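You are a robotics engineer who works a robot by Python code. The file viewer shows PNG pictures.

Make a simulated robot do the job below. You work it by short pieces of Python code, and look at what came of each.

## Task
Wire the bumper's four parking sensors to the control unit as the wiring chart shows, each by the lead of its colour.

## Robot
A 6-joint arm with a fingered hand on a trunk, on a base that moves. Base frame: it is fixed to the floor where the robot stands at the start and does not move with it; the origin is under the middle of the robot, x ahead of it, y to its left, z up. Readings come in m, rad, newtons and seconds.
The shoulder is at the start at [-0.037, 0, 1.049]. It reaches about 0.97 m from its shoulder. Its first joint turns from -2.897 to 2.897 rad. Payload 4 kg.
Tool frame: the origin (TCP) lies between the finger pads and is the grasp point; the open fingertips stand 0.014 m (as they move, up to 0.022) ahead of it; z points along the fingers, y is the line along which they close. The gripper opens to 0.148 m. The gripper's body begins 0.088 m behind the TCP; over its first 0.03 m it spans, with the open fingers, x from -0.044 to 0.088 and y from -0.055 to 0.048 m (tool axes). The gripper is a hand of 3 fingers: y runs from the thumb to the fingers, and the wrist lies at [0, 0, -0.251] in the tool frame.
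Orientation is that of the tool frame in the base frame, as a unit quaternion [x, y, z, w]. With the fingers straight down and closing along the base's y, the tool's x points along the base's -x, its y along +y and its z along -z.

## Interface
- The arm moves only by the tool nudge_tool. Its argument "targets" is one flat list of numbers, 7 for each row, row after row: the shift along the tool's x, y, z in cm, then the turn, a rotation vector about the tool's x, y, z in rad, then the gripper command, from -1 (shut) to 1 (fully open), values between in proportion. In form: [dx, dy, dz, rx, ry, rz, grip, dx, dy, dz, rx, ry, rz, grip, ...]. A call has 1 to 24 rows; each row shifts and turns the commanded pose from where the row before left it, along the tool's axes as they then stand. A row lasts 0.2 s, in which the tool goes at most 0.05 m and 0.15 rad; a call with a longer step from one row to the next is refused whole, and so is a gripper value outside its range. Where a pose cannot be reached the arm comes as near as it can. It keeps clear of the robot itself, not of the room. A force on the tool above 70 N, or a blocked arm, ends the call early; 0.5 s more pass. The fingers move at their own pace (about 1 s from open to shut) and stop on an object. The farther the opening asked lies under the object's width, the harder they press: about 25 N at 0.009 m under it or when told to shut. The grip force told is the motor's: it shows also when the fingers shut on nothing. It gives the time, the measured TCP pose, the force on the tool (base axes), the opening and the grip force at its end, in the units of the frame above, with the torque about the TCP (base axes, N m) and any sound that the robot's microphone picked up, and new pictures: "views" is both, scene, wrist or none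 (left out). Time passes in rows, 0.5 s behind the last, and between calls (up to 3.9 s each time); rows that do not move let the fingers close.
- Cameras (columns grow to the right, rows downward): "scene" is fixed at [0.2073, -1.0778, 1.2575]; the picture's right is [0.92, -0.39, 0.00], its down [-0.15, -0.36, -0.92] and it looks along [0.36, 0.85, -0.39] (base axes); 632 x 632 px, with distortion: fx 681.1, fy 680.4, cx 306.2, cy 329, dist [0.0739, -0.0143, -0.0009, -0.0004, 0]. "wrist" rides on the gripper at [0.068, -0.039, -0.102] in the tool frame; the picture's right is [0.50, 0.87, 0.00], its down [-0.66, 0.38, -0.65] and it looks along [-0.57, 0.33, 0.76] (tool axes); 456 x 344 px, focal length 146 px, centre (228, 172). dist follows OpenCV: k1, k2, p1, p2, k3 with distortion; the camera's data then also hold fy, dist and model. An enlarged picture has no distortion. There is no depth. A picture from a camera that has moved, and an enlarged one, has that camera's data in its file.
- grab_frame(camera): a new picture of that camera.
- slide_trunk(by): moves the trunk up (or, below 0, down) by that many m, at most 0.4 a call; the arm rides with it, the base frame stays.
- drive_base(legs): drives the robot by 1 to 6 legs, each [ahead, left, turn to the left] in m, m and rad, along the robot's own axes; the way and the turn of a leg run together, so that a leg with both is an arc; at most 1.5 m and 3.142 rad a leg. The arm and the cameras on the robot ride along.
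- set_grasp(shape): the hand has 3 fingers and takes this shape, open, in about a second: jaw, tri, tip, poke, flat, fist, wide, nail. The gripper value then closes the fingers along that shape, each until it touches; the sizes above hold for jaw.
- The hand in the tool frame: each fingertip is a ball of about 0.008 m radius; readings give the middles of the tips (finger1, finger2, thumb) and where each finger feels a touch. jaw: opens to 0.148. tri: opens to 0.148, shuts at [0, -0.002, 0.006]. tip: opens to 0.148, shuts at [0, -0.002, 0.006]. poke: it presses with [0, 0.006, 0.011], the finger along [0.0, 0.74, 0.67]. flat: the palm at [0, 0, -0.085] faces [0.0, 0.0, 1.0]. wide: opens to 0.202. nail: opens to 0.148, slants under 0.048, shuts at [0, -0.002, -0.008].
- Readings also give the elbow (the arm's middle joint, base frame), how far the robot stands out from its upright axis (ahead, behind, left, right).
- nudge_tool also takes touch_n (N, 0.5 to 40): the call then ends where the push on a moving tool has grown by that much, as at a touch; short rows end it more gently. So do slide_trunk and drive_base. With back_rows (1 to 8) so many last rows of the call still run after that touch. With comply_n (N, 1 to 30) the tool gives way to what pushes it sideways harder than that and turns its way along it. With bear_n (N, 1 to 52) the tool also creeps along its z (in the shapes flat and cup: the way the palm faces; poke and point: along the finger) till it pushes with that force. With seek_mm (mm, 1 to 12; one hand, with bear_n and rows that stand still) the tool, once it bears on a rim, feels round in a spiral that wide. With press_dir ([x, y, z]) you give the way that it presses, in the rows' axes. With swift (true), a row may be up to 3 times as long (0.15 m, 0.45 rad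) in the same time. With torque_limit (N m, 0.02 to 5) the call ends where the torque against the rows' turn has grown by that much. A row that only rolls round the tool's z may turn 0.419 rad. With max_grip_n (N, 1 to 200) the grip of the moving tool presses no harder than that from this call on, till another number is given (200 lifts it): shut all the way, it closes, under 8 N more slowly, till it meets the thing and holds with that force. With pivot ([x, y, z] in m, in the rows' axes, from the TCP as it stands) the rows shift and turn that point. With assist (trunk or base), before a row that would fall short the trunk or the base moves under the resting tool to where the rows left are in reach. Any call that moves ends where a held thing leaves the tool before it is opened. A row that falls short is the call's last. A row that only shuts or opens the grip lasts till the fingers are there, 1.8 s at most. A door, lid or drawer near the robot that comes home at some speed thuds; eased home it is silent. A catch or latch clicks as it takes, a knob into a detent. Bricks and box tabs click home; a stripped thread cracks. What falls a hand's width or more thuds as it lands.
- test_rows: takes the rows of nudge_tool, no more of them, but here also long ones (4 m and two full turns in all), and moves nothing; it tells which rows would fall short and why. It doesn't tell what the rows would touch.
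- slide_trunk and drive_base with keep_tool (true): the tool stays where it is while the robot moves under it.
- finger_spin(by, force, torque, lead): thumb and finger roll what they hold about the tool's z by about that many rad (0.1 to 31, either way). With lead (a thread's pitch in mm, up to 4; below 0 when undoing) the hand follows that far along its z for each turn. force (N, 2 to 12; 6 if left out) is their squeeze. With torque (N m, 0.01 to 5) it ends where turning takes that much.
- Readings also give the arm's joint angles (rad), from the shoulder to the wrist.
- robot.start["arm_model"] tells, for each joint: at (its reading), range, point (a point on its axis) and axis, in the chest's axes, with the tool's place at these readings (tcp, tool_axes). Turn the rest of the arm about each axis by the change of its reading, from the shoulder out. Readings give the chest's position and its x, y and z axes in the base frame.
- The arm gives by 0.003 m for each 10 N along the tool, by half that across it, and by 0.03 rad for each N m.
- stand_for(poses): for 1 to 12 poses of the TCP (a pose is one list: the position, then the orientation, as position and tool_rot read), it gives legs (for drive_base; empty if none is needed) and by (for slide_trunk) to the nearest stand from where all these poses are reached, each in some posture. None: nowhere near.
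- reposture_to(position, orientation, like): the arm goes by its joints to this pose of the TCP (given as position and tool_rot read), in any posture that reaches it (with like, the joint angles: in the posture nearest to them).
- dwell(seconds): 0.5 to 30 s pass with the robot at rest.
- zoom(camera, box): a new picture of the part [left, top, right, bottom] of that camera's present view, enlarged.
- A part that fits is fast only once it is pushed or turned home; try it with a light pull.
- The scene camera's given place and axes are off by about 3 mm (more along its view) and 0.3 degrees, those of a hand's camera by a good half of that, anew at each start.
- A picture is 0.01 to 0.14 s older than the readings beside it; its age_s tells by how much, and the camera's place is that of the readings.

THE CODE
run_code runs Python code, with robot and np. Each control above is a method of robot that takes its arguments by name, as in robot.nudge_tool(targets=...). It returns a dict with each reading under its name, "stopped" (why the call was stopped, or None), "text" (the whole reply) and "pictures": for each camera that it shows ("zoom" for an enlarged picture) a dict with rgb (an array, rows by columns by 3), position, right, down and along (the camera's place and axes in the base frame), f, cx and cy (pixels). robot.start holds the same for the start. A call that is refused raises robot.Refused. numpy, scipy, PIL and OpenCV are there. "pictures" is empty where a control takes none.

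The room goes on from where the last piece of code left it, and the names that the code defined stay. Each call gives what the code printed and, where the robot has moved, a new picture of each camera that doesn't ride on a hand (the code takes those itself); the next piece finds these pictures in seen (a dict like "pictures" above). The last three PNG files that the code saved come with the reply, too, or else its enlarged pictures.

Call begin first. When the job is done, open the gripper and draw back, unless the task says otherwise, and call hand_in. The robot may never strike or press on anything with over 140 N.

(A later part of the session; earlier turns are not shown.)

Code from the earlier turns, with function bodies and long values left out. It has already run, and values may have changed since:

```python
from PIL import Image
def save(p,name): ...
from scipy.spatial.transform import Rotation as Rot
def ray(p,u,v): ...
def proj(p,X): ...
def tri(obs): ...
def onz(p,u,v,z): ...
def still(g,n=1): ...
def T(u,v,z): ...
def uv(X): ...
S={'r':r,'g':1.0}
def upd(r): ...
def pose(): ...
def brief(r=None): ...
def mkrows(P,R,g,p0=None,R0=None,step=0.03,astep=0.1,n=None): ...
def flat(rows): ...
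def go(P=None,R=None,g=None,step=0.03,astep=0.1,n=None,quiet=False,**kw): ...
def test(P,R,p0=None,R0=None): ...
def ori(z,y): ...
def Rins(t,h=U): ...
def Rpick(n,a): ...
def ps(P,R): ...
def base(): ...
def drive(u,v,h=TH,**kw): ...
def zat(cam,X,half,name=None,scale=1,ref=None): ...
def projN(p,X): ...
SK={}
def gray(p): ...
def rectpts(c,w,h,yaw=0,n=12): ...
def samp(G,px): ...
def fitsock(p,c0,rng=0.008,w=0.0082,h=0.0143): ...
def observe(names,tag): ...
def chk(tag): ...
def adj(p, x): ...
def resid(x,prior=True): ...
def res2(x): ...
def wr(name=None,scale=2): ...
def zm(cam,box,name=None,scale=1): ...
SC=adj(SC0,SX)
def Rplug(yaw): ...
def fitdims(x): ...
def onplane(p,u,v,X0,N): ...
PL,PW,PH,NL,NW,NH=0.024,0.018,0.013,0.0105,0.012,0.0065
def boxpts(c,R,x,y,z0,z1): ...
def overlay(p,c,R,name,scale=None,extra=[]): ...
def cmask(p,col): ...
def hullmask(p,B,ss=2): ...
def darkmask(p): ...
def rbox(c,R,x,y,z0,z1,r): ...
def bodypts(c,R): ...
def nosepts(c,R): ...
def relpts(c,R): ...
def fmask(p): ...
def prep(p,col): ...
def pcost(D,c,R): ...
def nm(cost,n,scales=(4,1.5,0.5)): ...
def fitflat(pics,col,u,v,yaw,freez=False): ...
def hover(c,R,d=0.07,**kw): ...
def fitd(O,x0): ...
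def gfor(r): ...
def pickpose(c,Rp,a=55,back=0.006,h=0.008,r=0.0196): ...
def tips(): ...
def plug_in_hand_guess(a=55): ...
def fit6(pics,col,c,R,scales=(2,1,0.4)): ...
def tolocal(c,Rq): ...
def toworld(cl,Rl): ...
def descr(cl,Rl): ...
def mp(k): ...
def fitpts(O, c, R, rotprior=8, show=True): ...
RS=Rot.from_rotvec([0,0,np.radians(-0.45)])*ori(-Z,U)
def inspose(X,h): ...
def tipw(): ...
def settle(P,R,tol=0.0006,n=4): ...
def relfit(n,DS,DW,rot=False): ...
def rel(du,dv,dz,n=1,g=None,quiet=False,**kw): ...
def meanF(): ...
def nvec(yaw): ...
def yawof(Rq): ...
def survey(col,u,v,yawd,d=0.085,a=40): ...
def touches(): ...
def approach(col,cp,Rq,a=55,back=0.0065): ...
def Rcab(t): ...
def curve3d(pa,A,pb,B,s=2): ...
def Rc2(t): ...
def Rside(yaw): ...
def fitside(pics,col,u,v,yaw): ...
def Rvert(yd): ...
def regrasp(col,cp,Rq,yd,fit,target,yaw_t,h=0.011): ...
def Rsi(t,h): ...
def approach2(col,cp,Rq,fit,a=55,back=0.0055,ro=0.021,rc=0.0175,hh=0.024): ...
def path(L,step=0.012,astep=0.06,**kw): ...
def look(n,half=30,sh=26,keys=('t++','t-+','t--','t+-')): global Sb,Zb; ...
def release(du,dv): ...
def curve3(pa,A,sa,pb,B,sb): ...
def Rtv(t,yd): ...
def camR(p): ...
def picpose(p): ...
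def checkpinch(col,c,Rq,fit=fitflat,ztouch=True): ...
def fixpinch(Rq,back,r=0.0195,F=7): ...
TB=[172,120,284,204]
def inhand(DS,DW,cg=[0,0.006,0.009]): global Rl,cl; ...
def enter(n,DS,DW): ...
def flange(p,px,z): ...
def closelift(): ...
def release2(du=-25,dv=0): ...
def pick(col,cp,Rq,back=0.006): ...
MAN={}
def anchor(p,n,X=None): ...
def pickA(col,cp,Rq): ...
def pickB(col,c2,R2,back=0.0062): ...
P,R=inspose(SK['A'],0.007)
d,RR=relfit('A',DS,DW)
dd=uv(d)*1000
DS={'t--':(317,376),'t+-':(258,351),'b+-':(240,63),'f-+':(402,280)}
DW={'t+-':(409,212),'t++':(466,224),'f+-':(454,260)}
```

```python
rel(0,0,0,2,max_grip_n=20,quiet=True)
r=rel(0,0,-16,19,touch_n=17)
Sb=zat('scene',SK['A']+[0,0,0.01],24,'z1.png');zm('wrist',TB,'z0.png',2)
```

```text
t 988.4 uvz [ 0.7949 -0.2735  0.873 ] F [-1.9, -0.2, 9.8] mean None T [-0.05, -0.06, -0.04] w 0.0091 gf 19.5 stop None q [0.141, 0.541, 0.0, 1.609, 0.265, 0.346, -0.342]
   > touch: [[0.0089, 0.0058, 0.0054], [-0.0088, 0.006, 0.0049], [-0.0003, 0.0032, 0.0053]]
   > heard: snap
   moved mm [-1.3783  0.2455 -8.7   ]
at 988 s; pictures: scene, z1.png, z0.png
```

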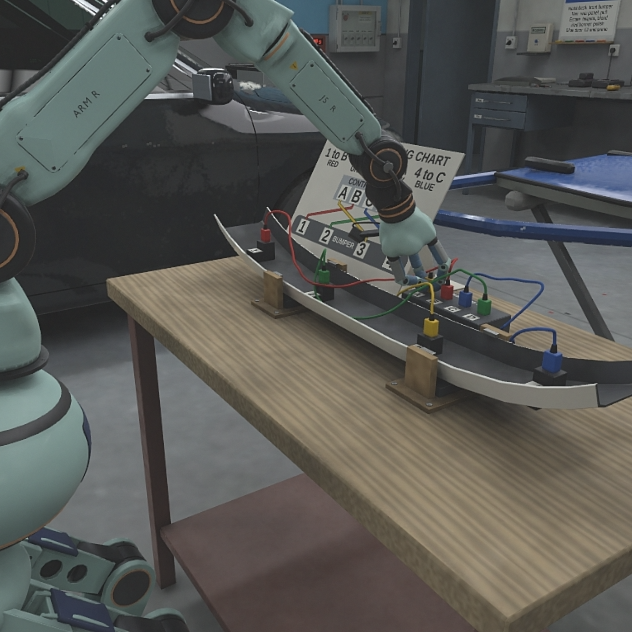

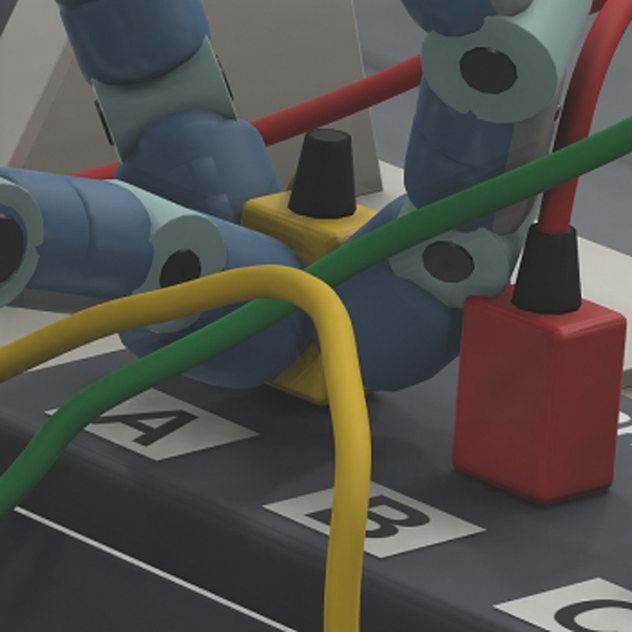

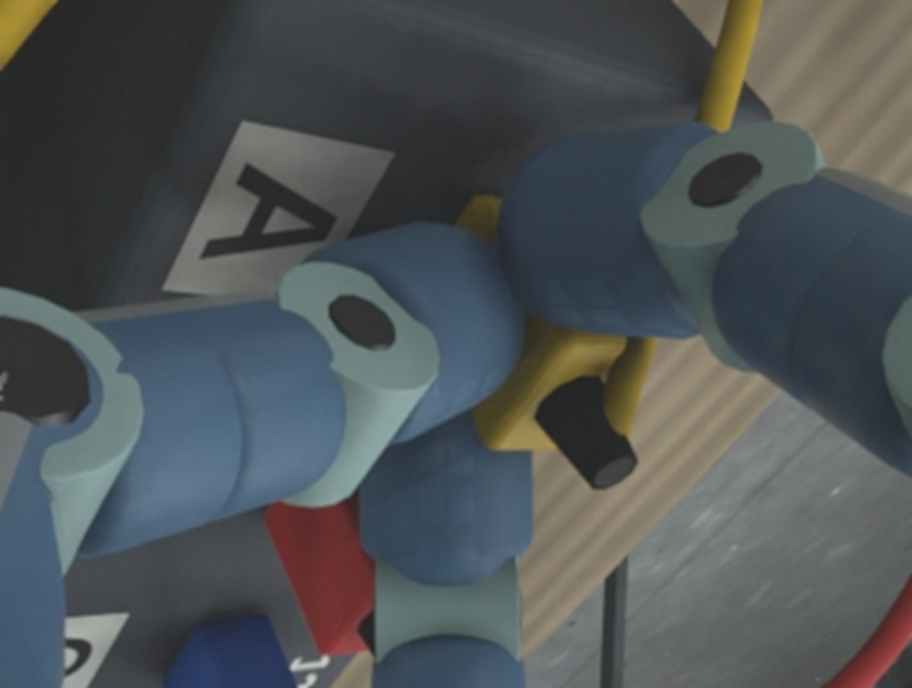

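```python
rel(0,0,-4,7,touch_n=8)
rel(0.5,0,8,3)
rel(0,0,2.5,2,g=gfor(0.017))
rel(0,0,4.5,2,g=gfor(0.020))
rel(-3,0,10,5,touch_n=6)
rel(-6,0,25,5,g=gfor(0.023),touch_n=6,quiet=True)
rel(-25,0,70,7,touch_n=5)
Sb=zat('scene',SK['B']+T(0,-0.02,0.015),48,'z1.png');wr('z0.png')
```

```text
t 990.1 uvz [ 0.7952 -0.2732  0.8724] F [-1.0, 1.1, 16.8] mean None T [-0.19, -0.2, 0.06] w 0.009 gf 20.4 stop None q [0.14, 0.541, 0.0, 1.616, 0.26, 0.33, -0.34]
   > touch: [[0.0094, 0.0057, 0.0051], [-0.0087, 0.0075, 0.0053], [-0.0002, 0.0045, 0.0049]]
   moved mm [ 0.267   0.3587 -0.6   ]
t 990.9 uvz [ 0.7949 -0.2721  0.8723] F [-2.7, -1.3, 3.0] mean None T [-0.02, -0.05, -0.02] w 0.0088 gf 20.2 stop None q [0.14, 0.541, 0.0, 1.607, 0.255, 0.347, -0.333]
   > touch: [[0.0096, 0.0041, 0.0051], [-0.0089, 0.0061, 0.0044], [-0.0002, 0.0045, 0.0048]]
   moved mm [-0.3169  1.0722 -0.1   ]
t 991.8 uvz [ 0.7947 -0.2721  0.8719] F [-1.9, -0.2, 2.3] mean None T [-0.02, 0.01, -0.07] w 0.0181 gf 0.1 stop None q [0.14, 0.539, 0.0, 1.606, 0.255, 0.354, -0.332]
   > touch: [[0.0092, 0.0085, 0.0061], [-0.0091, 0.0063, 0.0066], [-0.0026, -0.0144, 0.014]]
   moved mm [-0.1969  0.0351 -0.4   ]
t 992.7 uvz [ 0.7965 -0.2731  0.88  ] F [0.6, 1.2, 3.3] mean None T [-0.01, 0.04, -0.02] w 0.0265 gf 0.0 stop None q [0.141, 0.532, 0.0, 1.599, 0.25, 0.368, -0.328]
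   > touch: [-, -, [-0.0031, -0.0222, 0.0152]]
   moved mm [ 1.8462 -1.0399  8.1   ]
t 994.0 uvz [ 0.7937 -0.2732  0.8871] F [-0.1, 0.6, 0.3] mean None T [0.02, 0.0, -0.01] w 0.0244 gf 0.0 stop None q [0.143, 0.513, 0.0, 1.607, 0.248, 0.38, -0.326]
   moved mm [-2.8618 -0.0997  7.1   ]
t 999.0 uvz [ 0.7615 -0.2705  0.9835] F [-1.1, 0.4, -0.2] mean None T [0.0, 0.02, 0.02] w 0.0301 gf 0.1 stop None q [0.154, 0.309, 0.0, 1.655, 0.19, 0.536, -0.267]
   moved mm [-25.4448   1.9931  71.2   ]
at 999 s; pictures: scene, z1.png, z0.png
```

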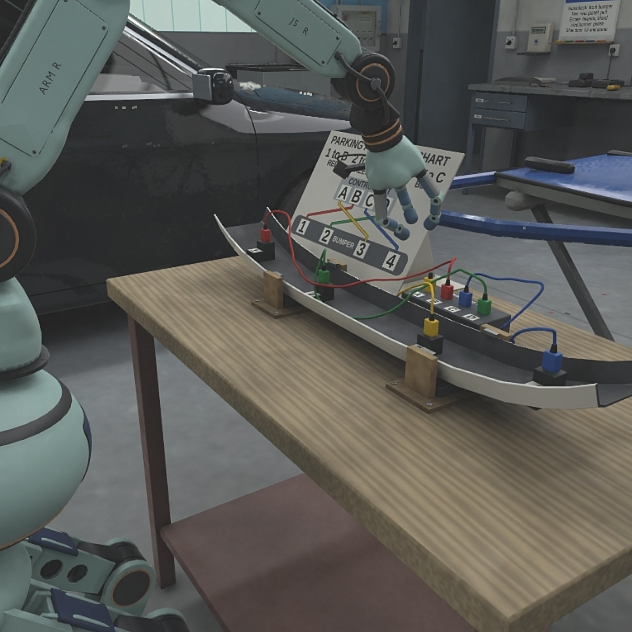

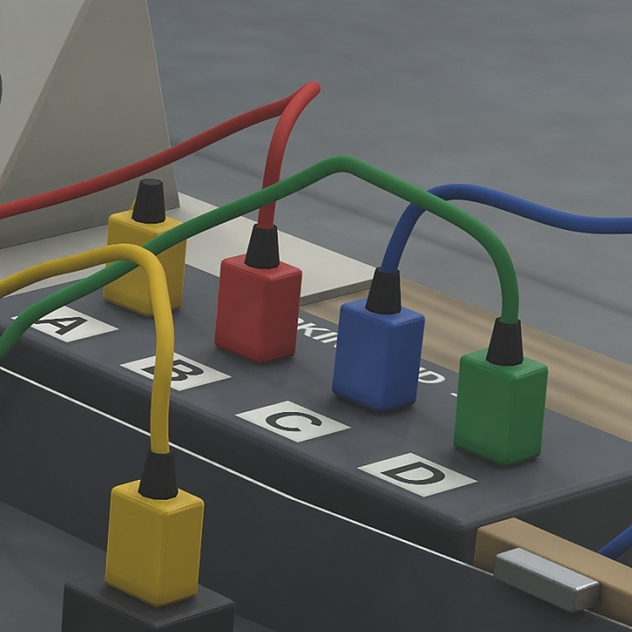

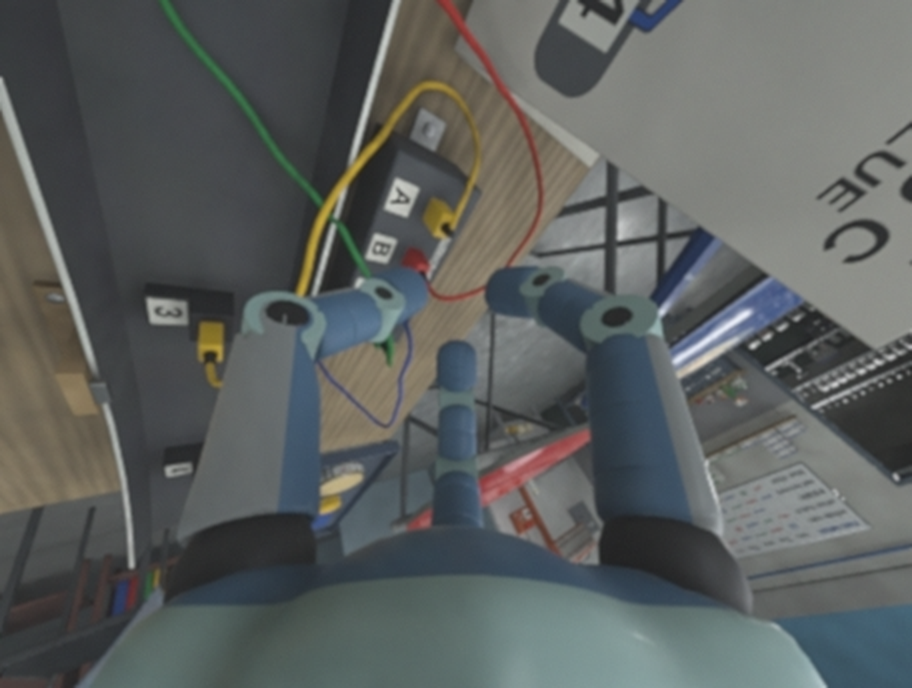

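```python
go(T(0.60,-0.27,1.10),Rins(15),quiet=True)
def mosaic(keys,name,half=17):
    ims=[]
    for k in keys:
        p=zat('scene',SK[k]+[0,0,0.012],half*1.0/np.linalg.norm(SK[k]-SC['position']))
        im=(255*(p['rgb']/255.)**0.6).astype(np.uint8);ims.append(im)
    Image.fromarray(np.vstack([np.hstack(ims[:2]),np.hstack(ims[2:])])).save(name)
mosaic('1234','z0.png',22);mosaic('ABCD','z1.png',22)
zm('scene',[280,120,480,320],'z2.png')
```

```text
at 1001 s; pictures: scene, z0.png, z1.png, z2.png
```

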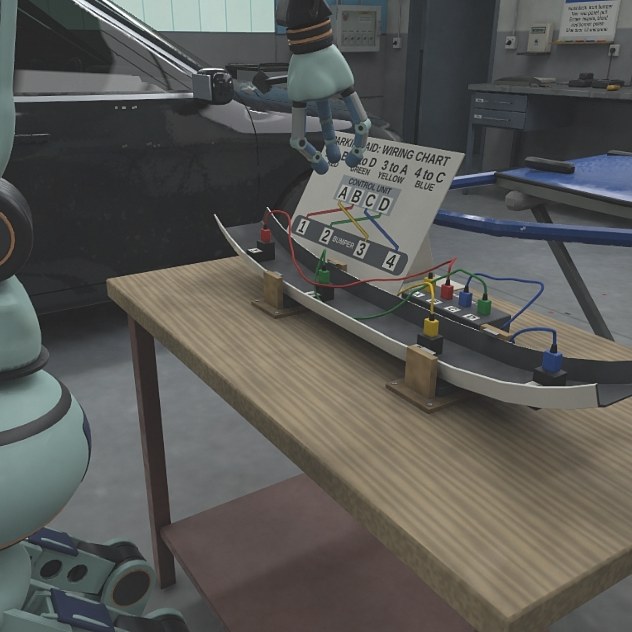

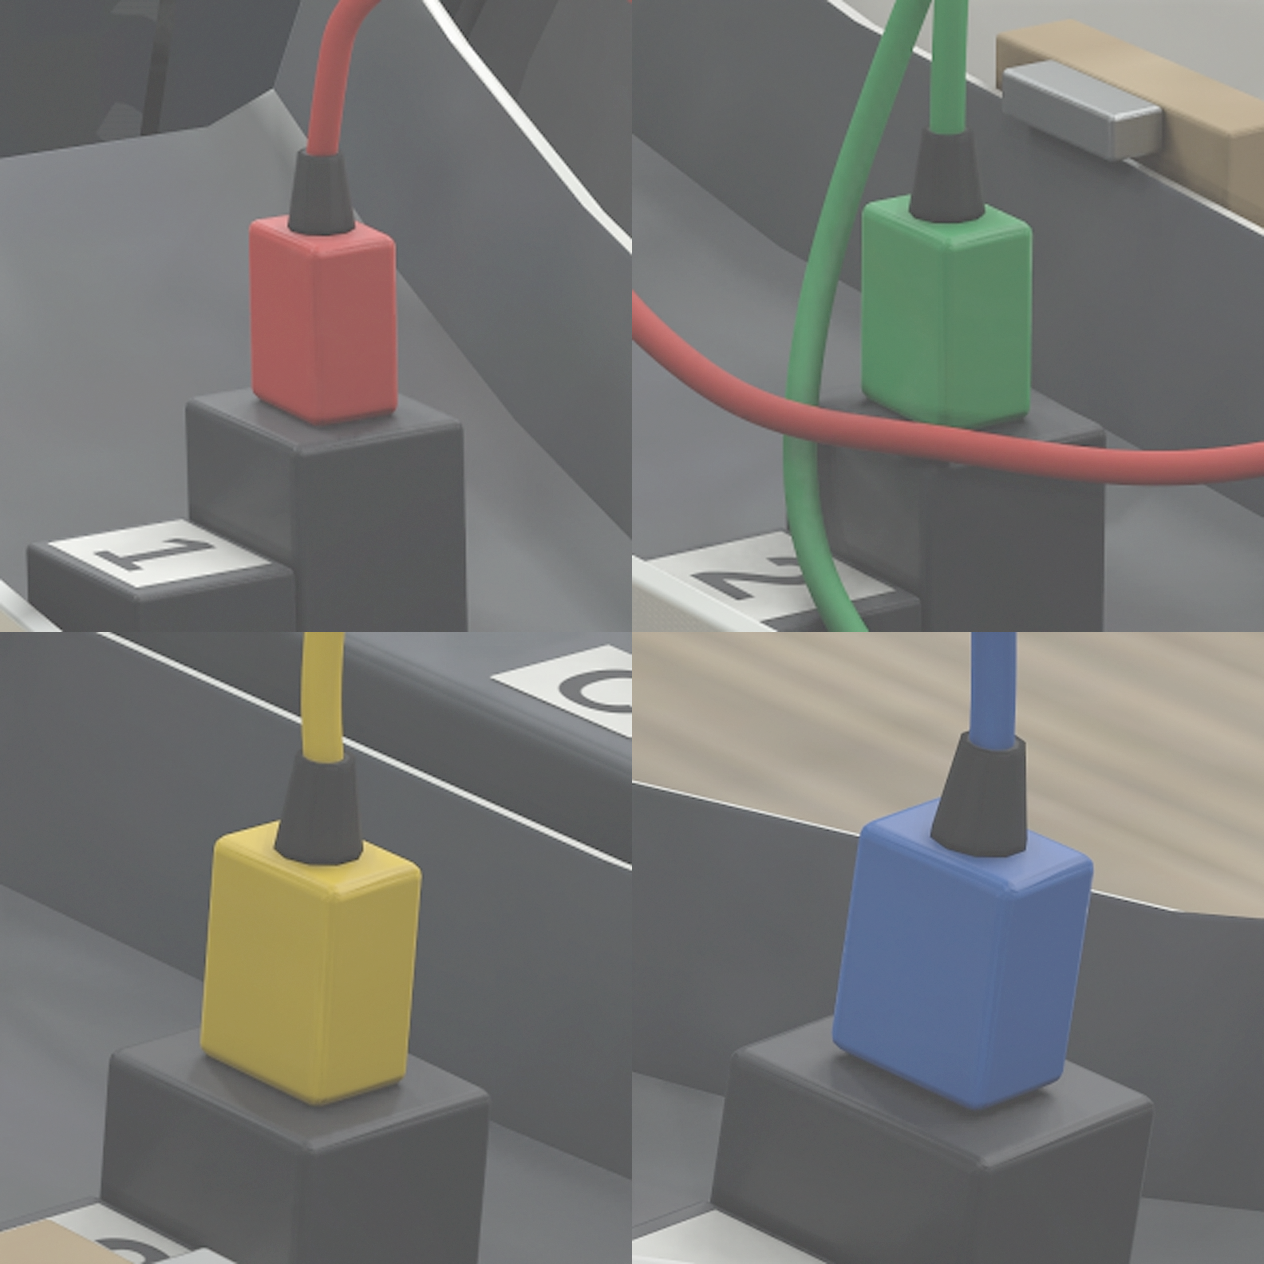

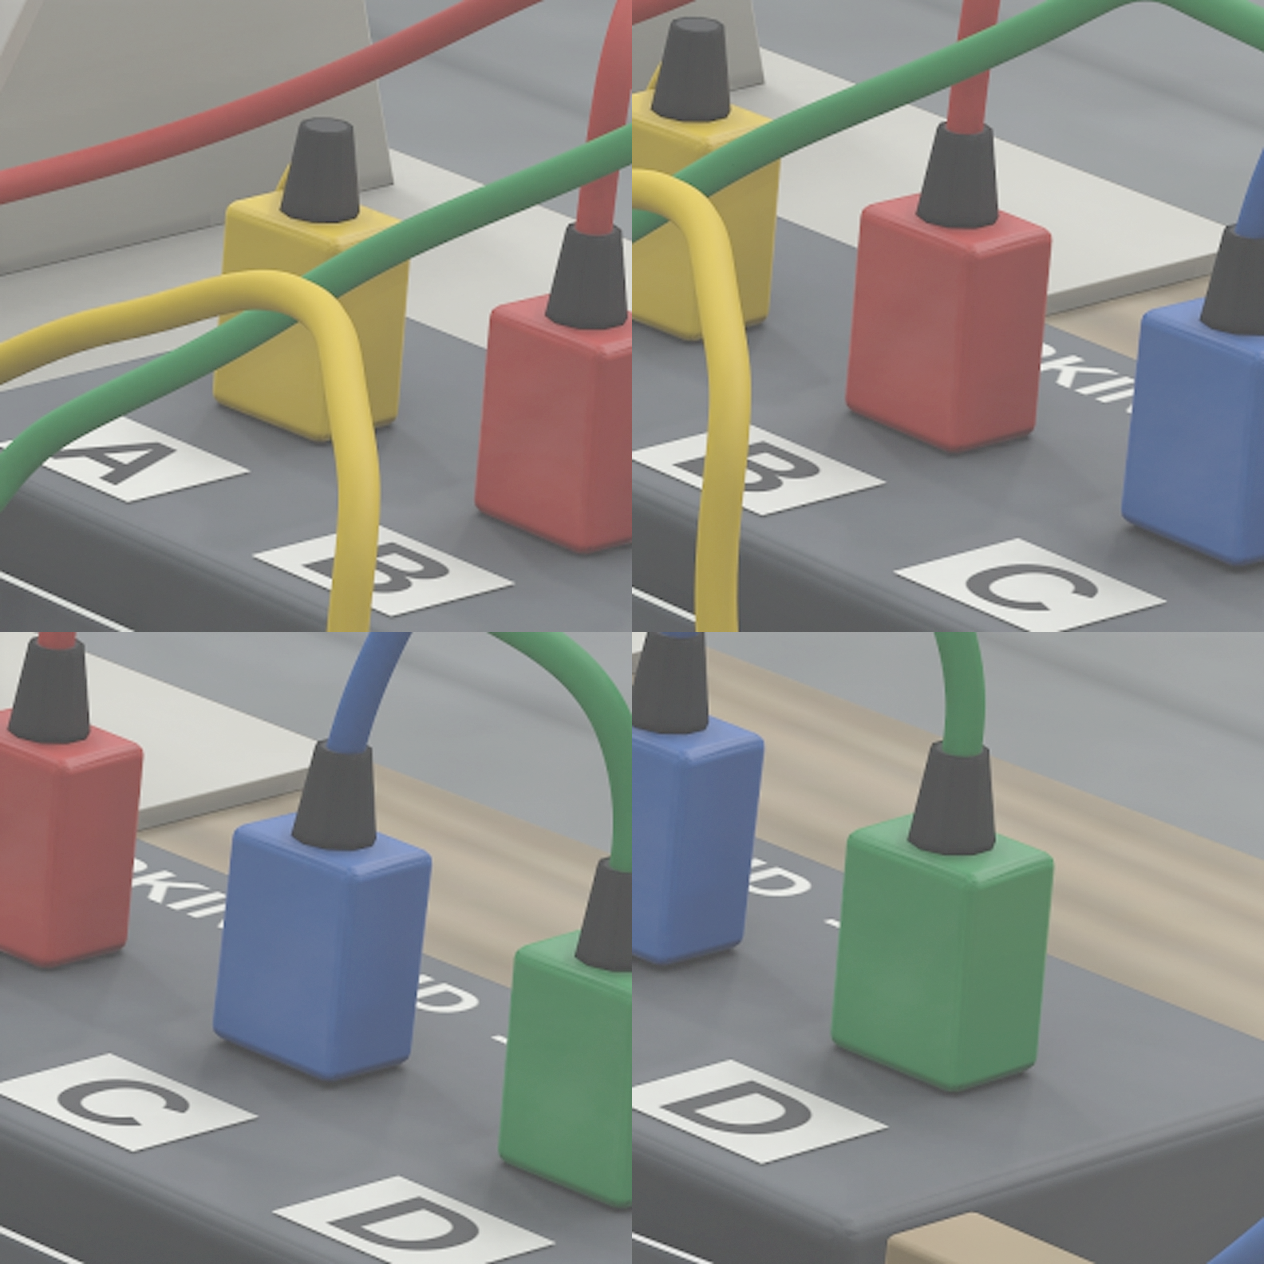

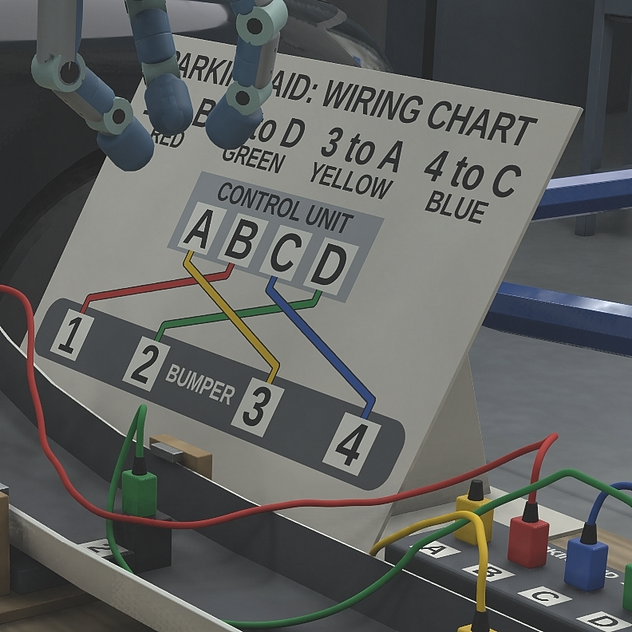

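```python
ims=[]
for k in '34':
    p=zat('scene',SK[k]+[0,0,0.002],17/np.linalg.norm(SK[k]-SC['position']))
    im=(255*(np.clip(p['rgb']/150.,0,1))**0.7).astype(np.uint8);ims.append(im);globals()['pp'+k]=p
Image.fromarray(np.hstack(ims)).save('z0.png')
```

```text
at 1001 s; pictures: z0.png
```

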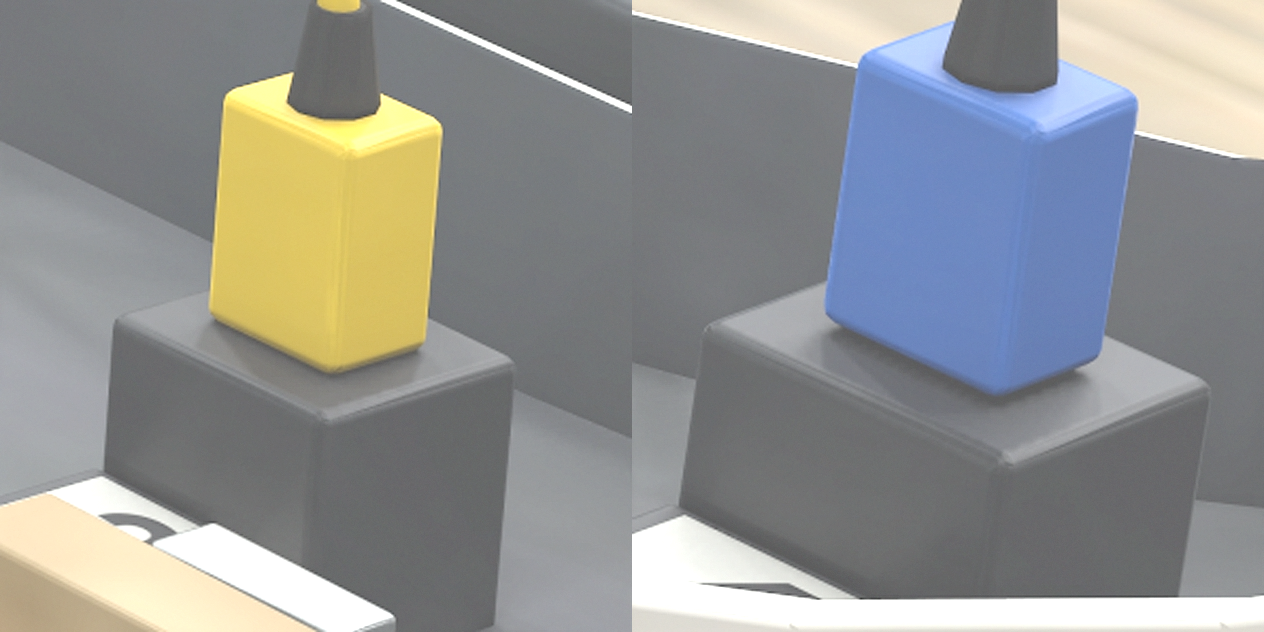

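```python
drive(0.11,-0.43)
P4=SK['4']+T(-0.0115,0,0.0215)
print(test(P4,Rins(28))[:120])
go(P4+T(-0.035,0,0.11),Rins(28),g=gfor(0.025),step=0.015)
wr('z0.png');zm('scene',[470,240,630,400],'z1.png')
```

```text
t 1003.9 uvz [ 0.5428 -0.5099  1.102 ] F [0.1, 0.6, 0.1] mean None T [0.01, -0.02, 0.01] w 0.0301 gf 0.2 stop None q [0.218, -0.089, 0.0, 1.806, 0.113, 0.99, -0.258]
base [ 0.1086 -0.4353] 10.198648753328653
every row is in reach
fingertips at the last pose, as now bent (base frame): [[0.774, -0.475, 0.907], [0.782, -0.514, 0.
t 1006.7 uvz [ 0.6325 -0.6248  1.0167] F [0.5, -0.1, 0.1] mean None T [-0.01, -0.01, 0.03] w 0.034 gf 0.0 stop None q [0.445, 0.192, 0.0, 1.758, 0.473, 0.634, -0.75]
   err mm [ 1.6683 -1.9999 -1.6923] deg 0.41
at 1007 s; pictures: scene, z0.png, z1.png
```

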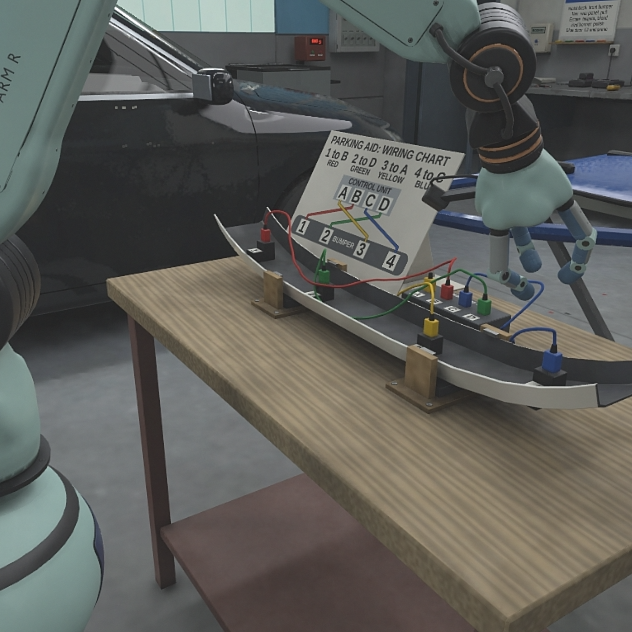

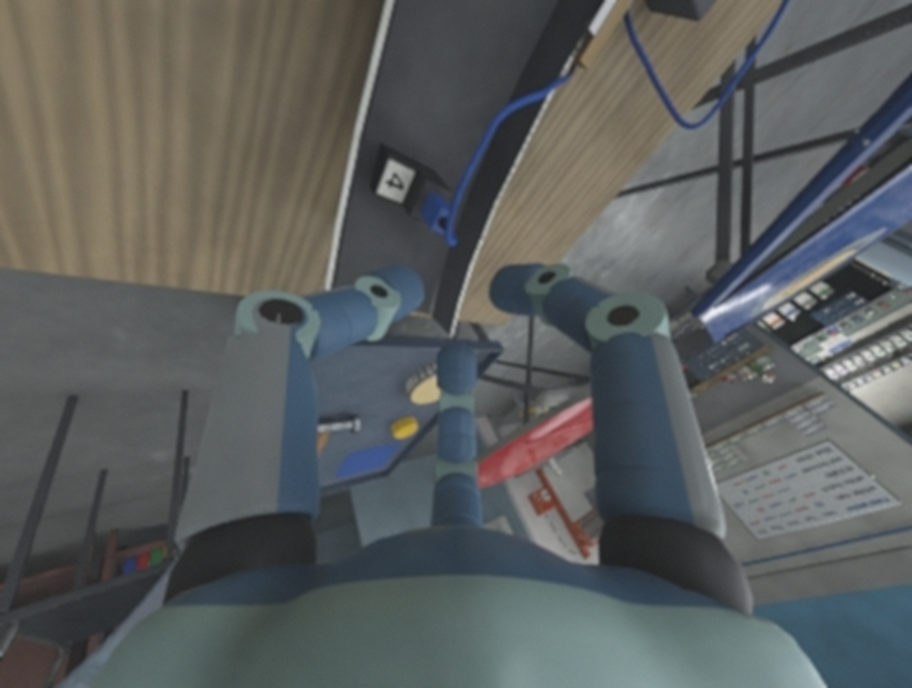

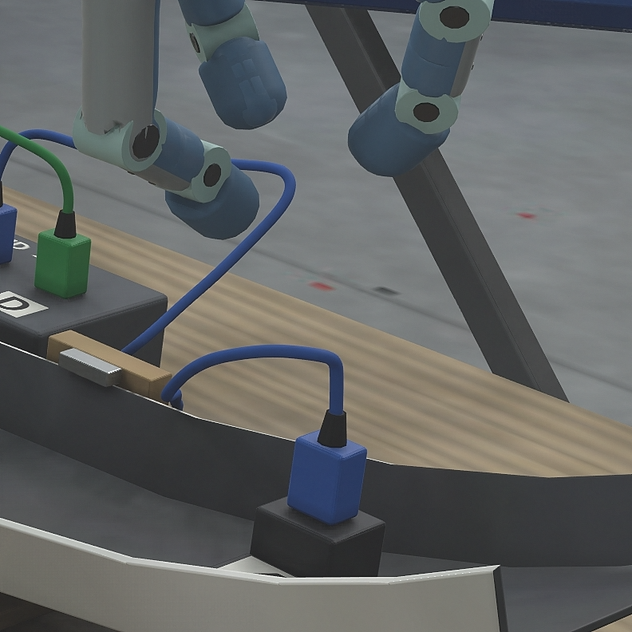

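```python
R4=Rvert(88);P4=SK['4']+T(0,0.001,0.023)
print(test(P4+[0,0,0.09],R4)[:200]);print(test(P4,R4)[:200])
go(P4+[0,0,0.09],R4,g=gfor(0.026),step=0.012)
go(P4+[0,0,0.02],R4,step=0.004,touch_n=3)
Zq=zat('wrist',SK['4']+[0,0,0.025],45);overlay(Zq,SK['4']+[0,0,PL/2],RS,'z0.png');zm('scene',[490,270,620,400],'z1.png')
```

```text
every row is in reach
fingertips at the last pose, as now bent (base frame): [[0.752, -0.483, 0.995], [0.795, -0.476, 0.995], [0.778, -0.517, 0.995]]
every row is in reach
fingertips at the last pose, as now bent (base frame): [[0.753, -0.483, 0.905], [0.795, -0.476, 0.905], [0.779, -0.517, 0.905]]
t 1010.3 uvz [ 0.6761 -0.6206  0.9996] F [-1.5, 0.9, -0.8] mean None T [0.01, 0.01, -0.03] w 0.0354 gf 0.0 stop None q [0.321, 0.579, 0.0, 1.056, 0.054, 1.328, -1.862]
   err mm [-1.7357  0.661  -0.2923] deg 0.57
t 1014.4 uvz [ 0.6776 -0.6225  0.9306] F [0.5, 0.2, 0.7] mean None T [-0.02, 0.02, 0.0] w 0.0355 gf 0.0 stop None q [0.316, 0.642, 0.0, 1.141, 0.059, 1.189, -1.873]
   err mm [ 0.0643 -0.939   0.7077] deg 0.23
at 1014 s; pictures: scene, z0.png, z1.png
```

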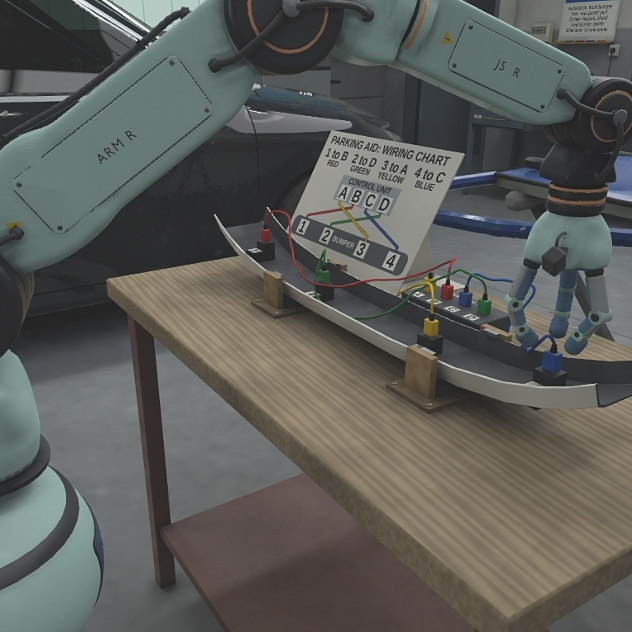

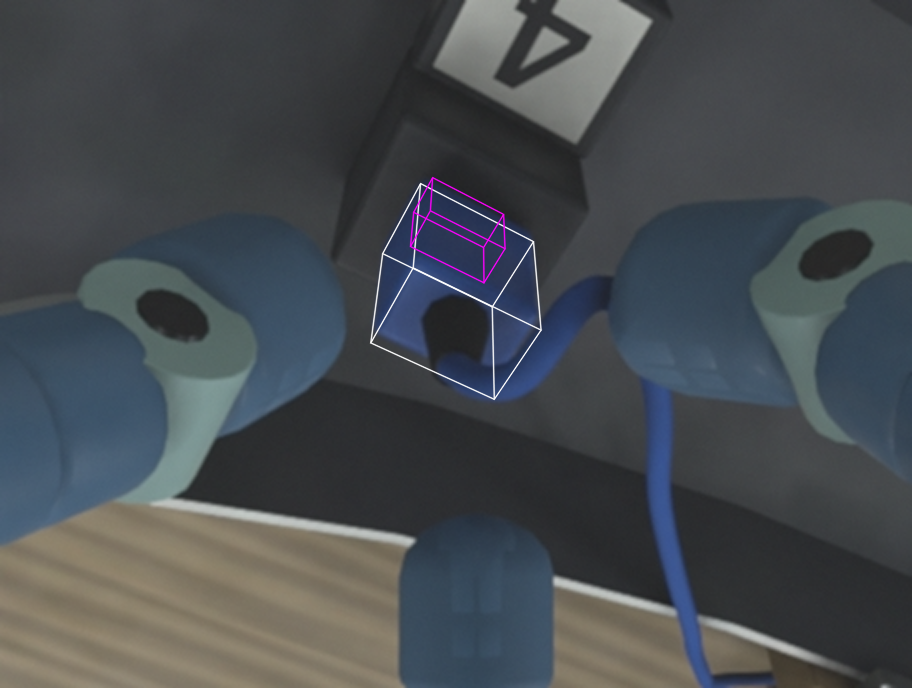

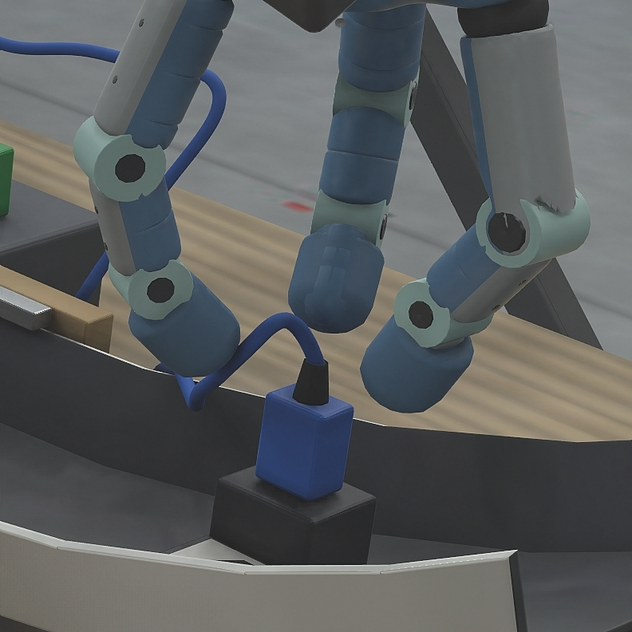

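```python
go(P4+[0,0,0.07],R4,step=0.005,touch_n=3)
Zq=zat('wrist',SK['4']+T(0,0.02,0.035),70);overlay(Zq,SK['4']+[0,0,PL/2],RS,'z0.png');Sq=zm('scene',[490,270,620,400],'z1.png')
```

```text
t 1016.9 uvz [ 0.6777 -0.6191  0.9805] F [0.1, -0.2, 0.8] mean None T [0.02, 0.02, 0.0] w 0.0354 gf 0.0 stop None q [0.321, 0.602, 0.0, 1.075, 0.066, 1.293, -1.873]
   err mm [-0.4357  2.361   0.6077] deg 0.54
at 1017 s; pictures: scene, z0.png, z1.png
```

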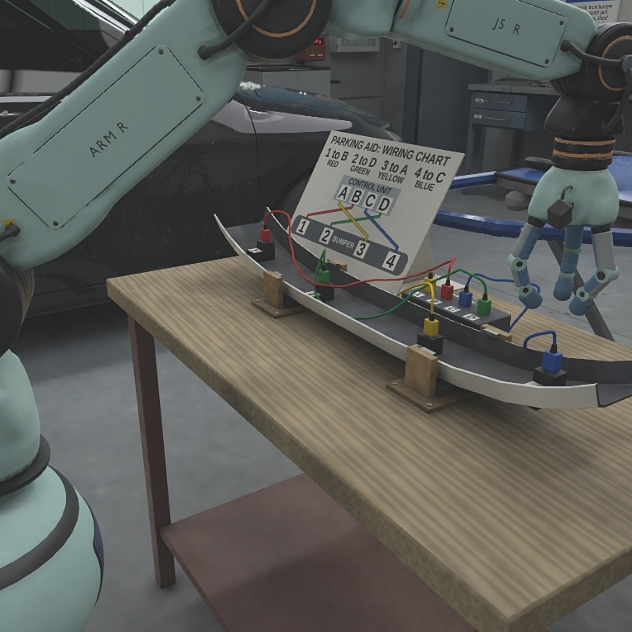

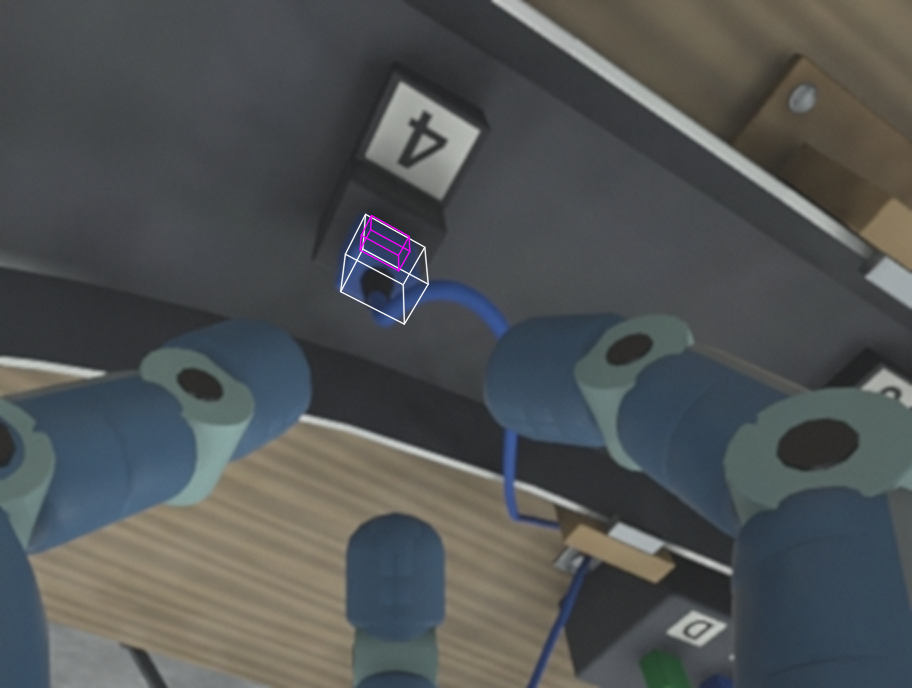

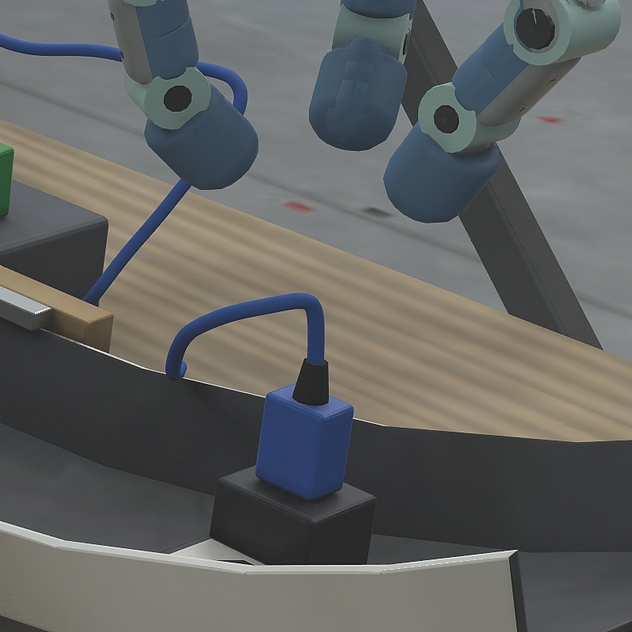

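```python
R4=Rins(6);R4=Rot.from_rotvec([0,0,np.radians(3)])*R4;P4=SK['4']+T(-0.002,0,0.023)
go(P4+[0,0,0.075],R4,g=gfor(0.025),step=0.012)
go(P4+[0,0,0.018],R4,step=0.004,touch_n=3)
Zq=zat('wrist',SK['4']+[0,0,0.025],45);overlay(Zq,SK['4']+[0,0,PL/2],RS,'z0.png');zm('scene',[490,270,620,400],'z1.png')
```

```text
t 1020.3 uvz [ 0.677  -0.6235  0.9834] F [0.2, 0.4, -0.6] mean None T [-0.05, 0.01, 0.0] w 0.0343 gf 0.1 stop None q [0.34, 0.52, 0.0, 1.216, 0.106, 1.138, -0.422]
   err mm [ 1.3579 -0.7038 -1.4923] deg 0.26
t 1023.5 uvz [ 0.6743 -0.6209  0.9285] F [0.4, -0.3, -0.1] mean None T [0.04, -0.01, 0.01] w 0.0343 gf 0.0 stop None q [0.333, 0.564, 0.0, 1.304, 0.112, 1.009, -0.433]
   err mm [-1.7421  1.3962  0.6077] deg 0.2
at 1024 s; pictures: scene, z0.png, z1.png
```

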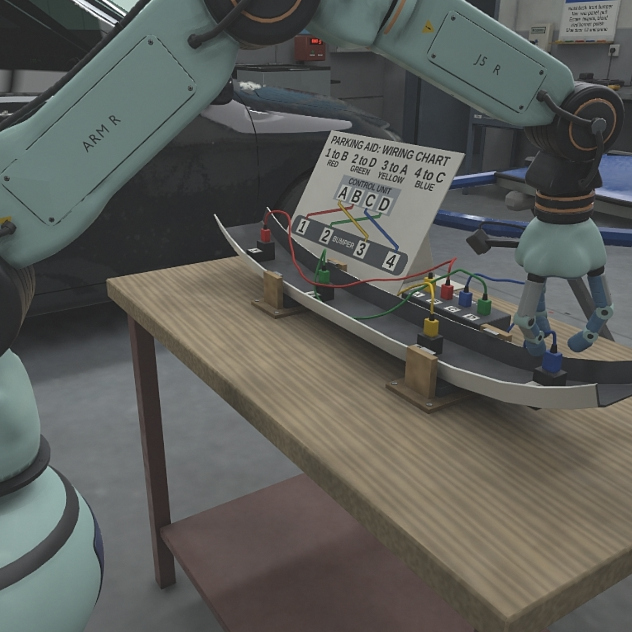

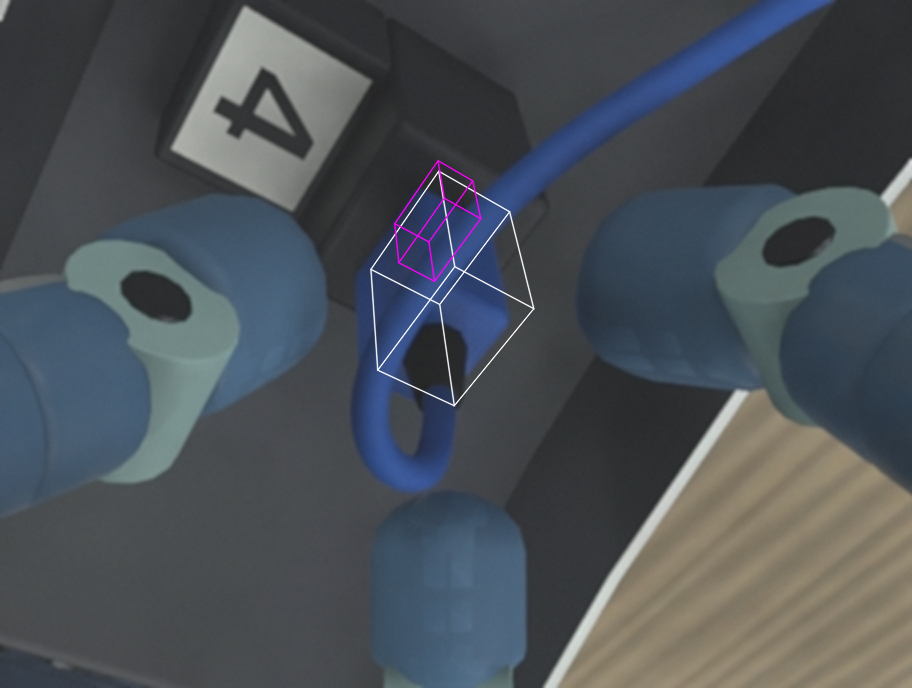

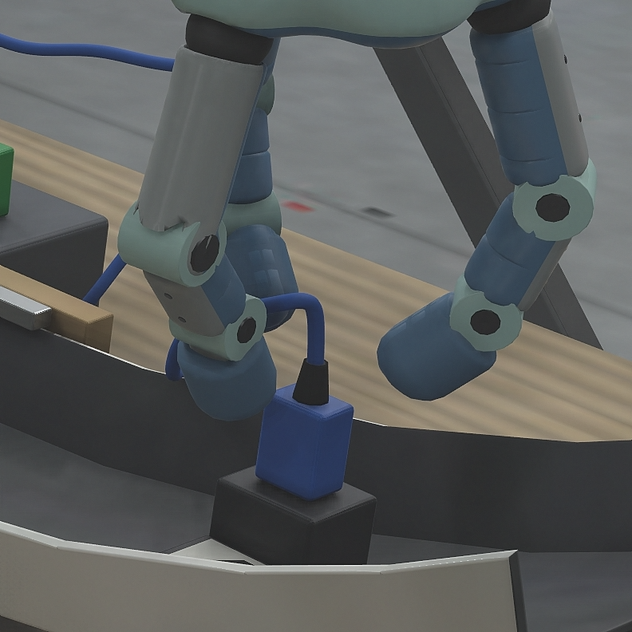

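```python
rel(-2,0,-19,12,touch_n=3)
rel(0,0,0,8,g=-1,max_grip_n=10,comply_n=3);print(S['r']['fingertips'])
zm('wrist',TB,'z0.png',2);zat('scene',SK['4']+[0,0,0.012],36,'z1.png')
```

```text
t 1026.4 uvz [ 0.6724 -0.6224  0.9096] F [-0.1, 0.1, -0.2] mean None T [-0.03, -0.02, -0.03] w 0.0343 gf 0.1 stop None q [0.332, 0.578, 0.0, 1.335, 0.115, 0.963, -0.438]
   moved mm [ -1.8909  -1.4915 -18.9   ]
t 1029.4 uvz [ 0.6727 -0.6226  0.9094] F [-0.1, 0.4, 0.1] mean [-0.33, 0.19, -0.11] T [0.02, 0.04, -0.03] w 0.0112 gf 9.6 stop None q [0.333, 0.579, 0.0, 1.333, 0.117, 0.963, -0.438]
   > touch: [[0.0057, 0.0051, 0.005], [-0.0113, 0.0091, 0.0045], [0.0001, -0.0023, 0.0054]]
   moved mm [ 0.3587 -0.267  -0.2   ]
[[0.011, 0.0046, 0.0054], [-0.0176, 0.0097, 0.0058], [-0.0001, -0.0085, 0.0041]]
at 1029 s; pictures: scene, z0.png, z1.png
```

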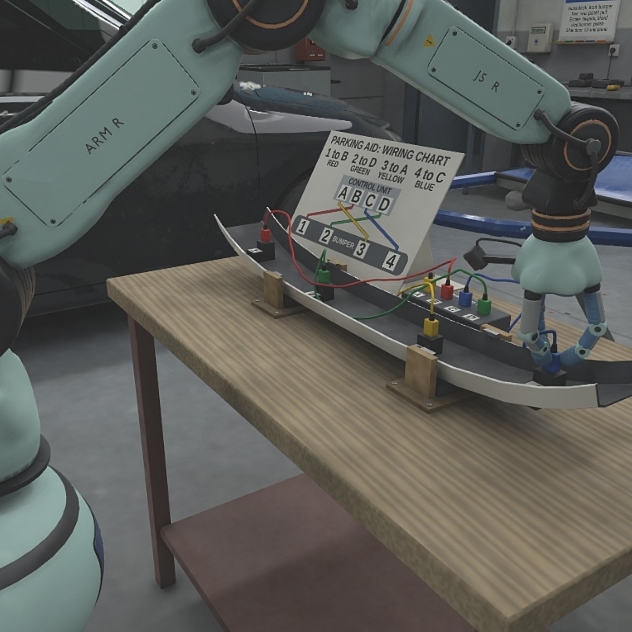

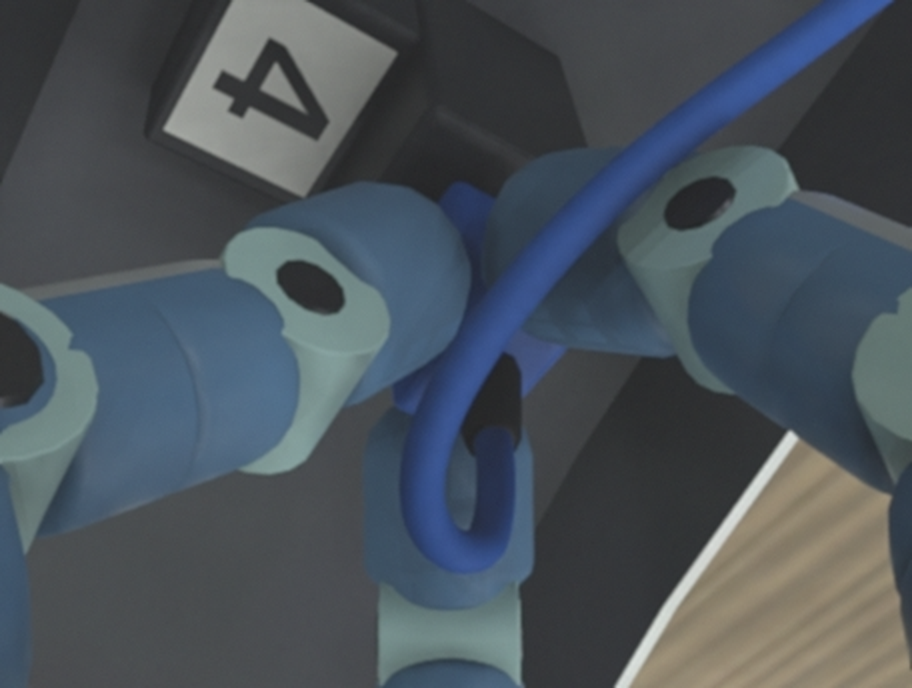

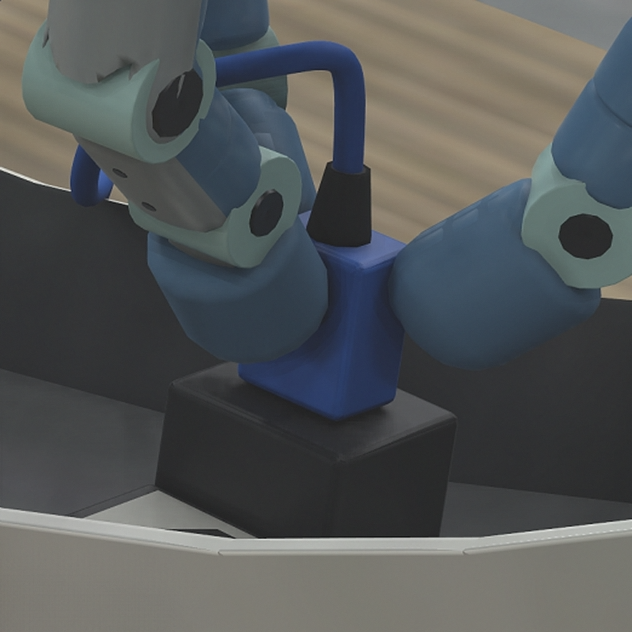

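```python
rel(0,0,0,2,max_grip_n=20,quiet=True)
rel(0,0,-9,14,touch_n=15)
F=S['r']['force'][2] if 'force' in S['r'] else None;print(F)
zat('scene',SK['4']+[0,0,0.012],36,'z1.png')
```

```text
t 1033.8 uvz [ 0.6718 -0.6218  0.9066] F [0.0, -0.4, 11.3] mean None T [0.02, -0.08, -0.01] w 0.0117 gf 19.8 stop None q [0.333, 0.578, 0.0, 1.344, 0.117, 0.948, -0.442]
   > touch: [[0.0055, 0.0048, 0.0053], [-0.0119, 0.0084, 0.0056], [-0.0005, -0.001, 0.0037]]
   moved mm [-0.8617  0.8645 -2.5   ]
None
at 1034 s; pictures: scene, z1.png
```

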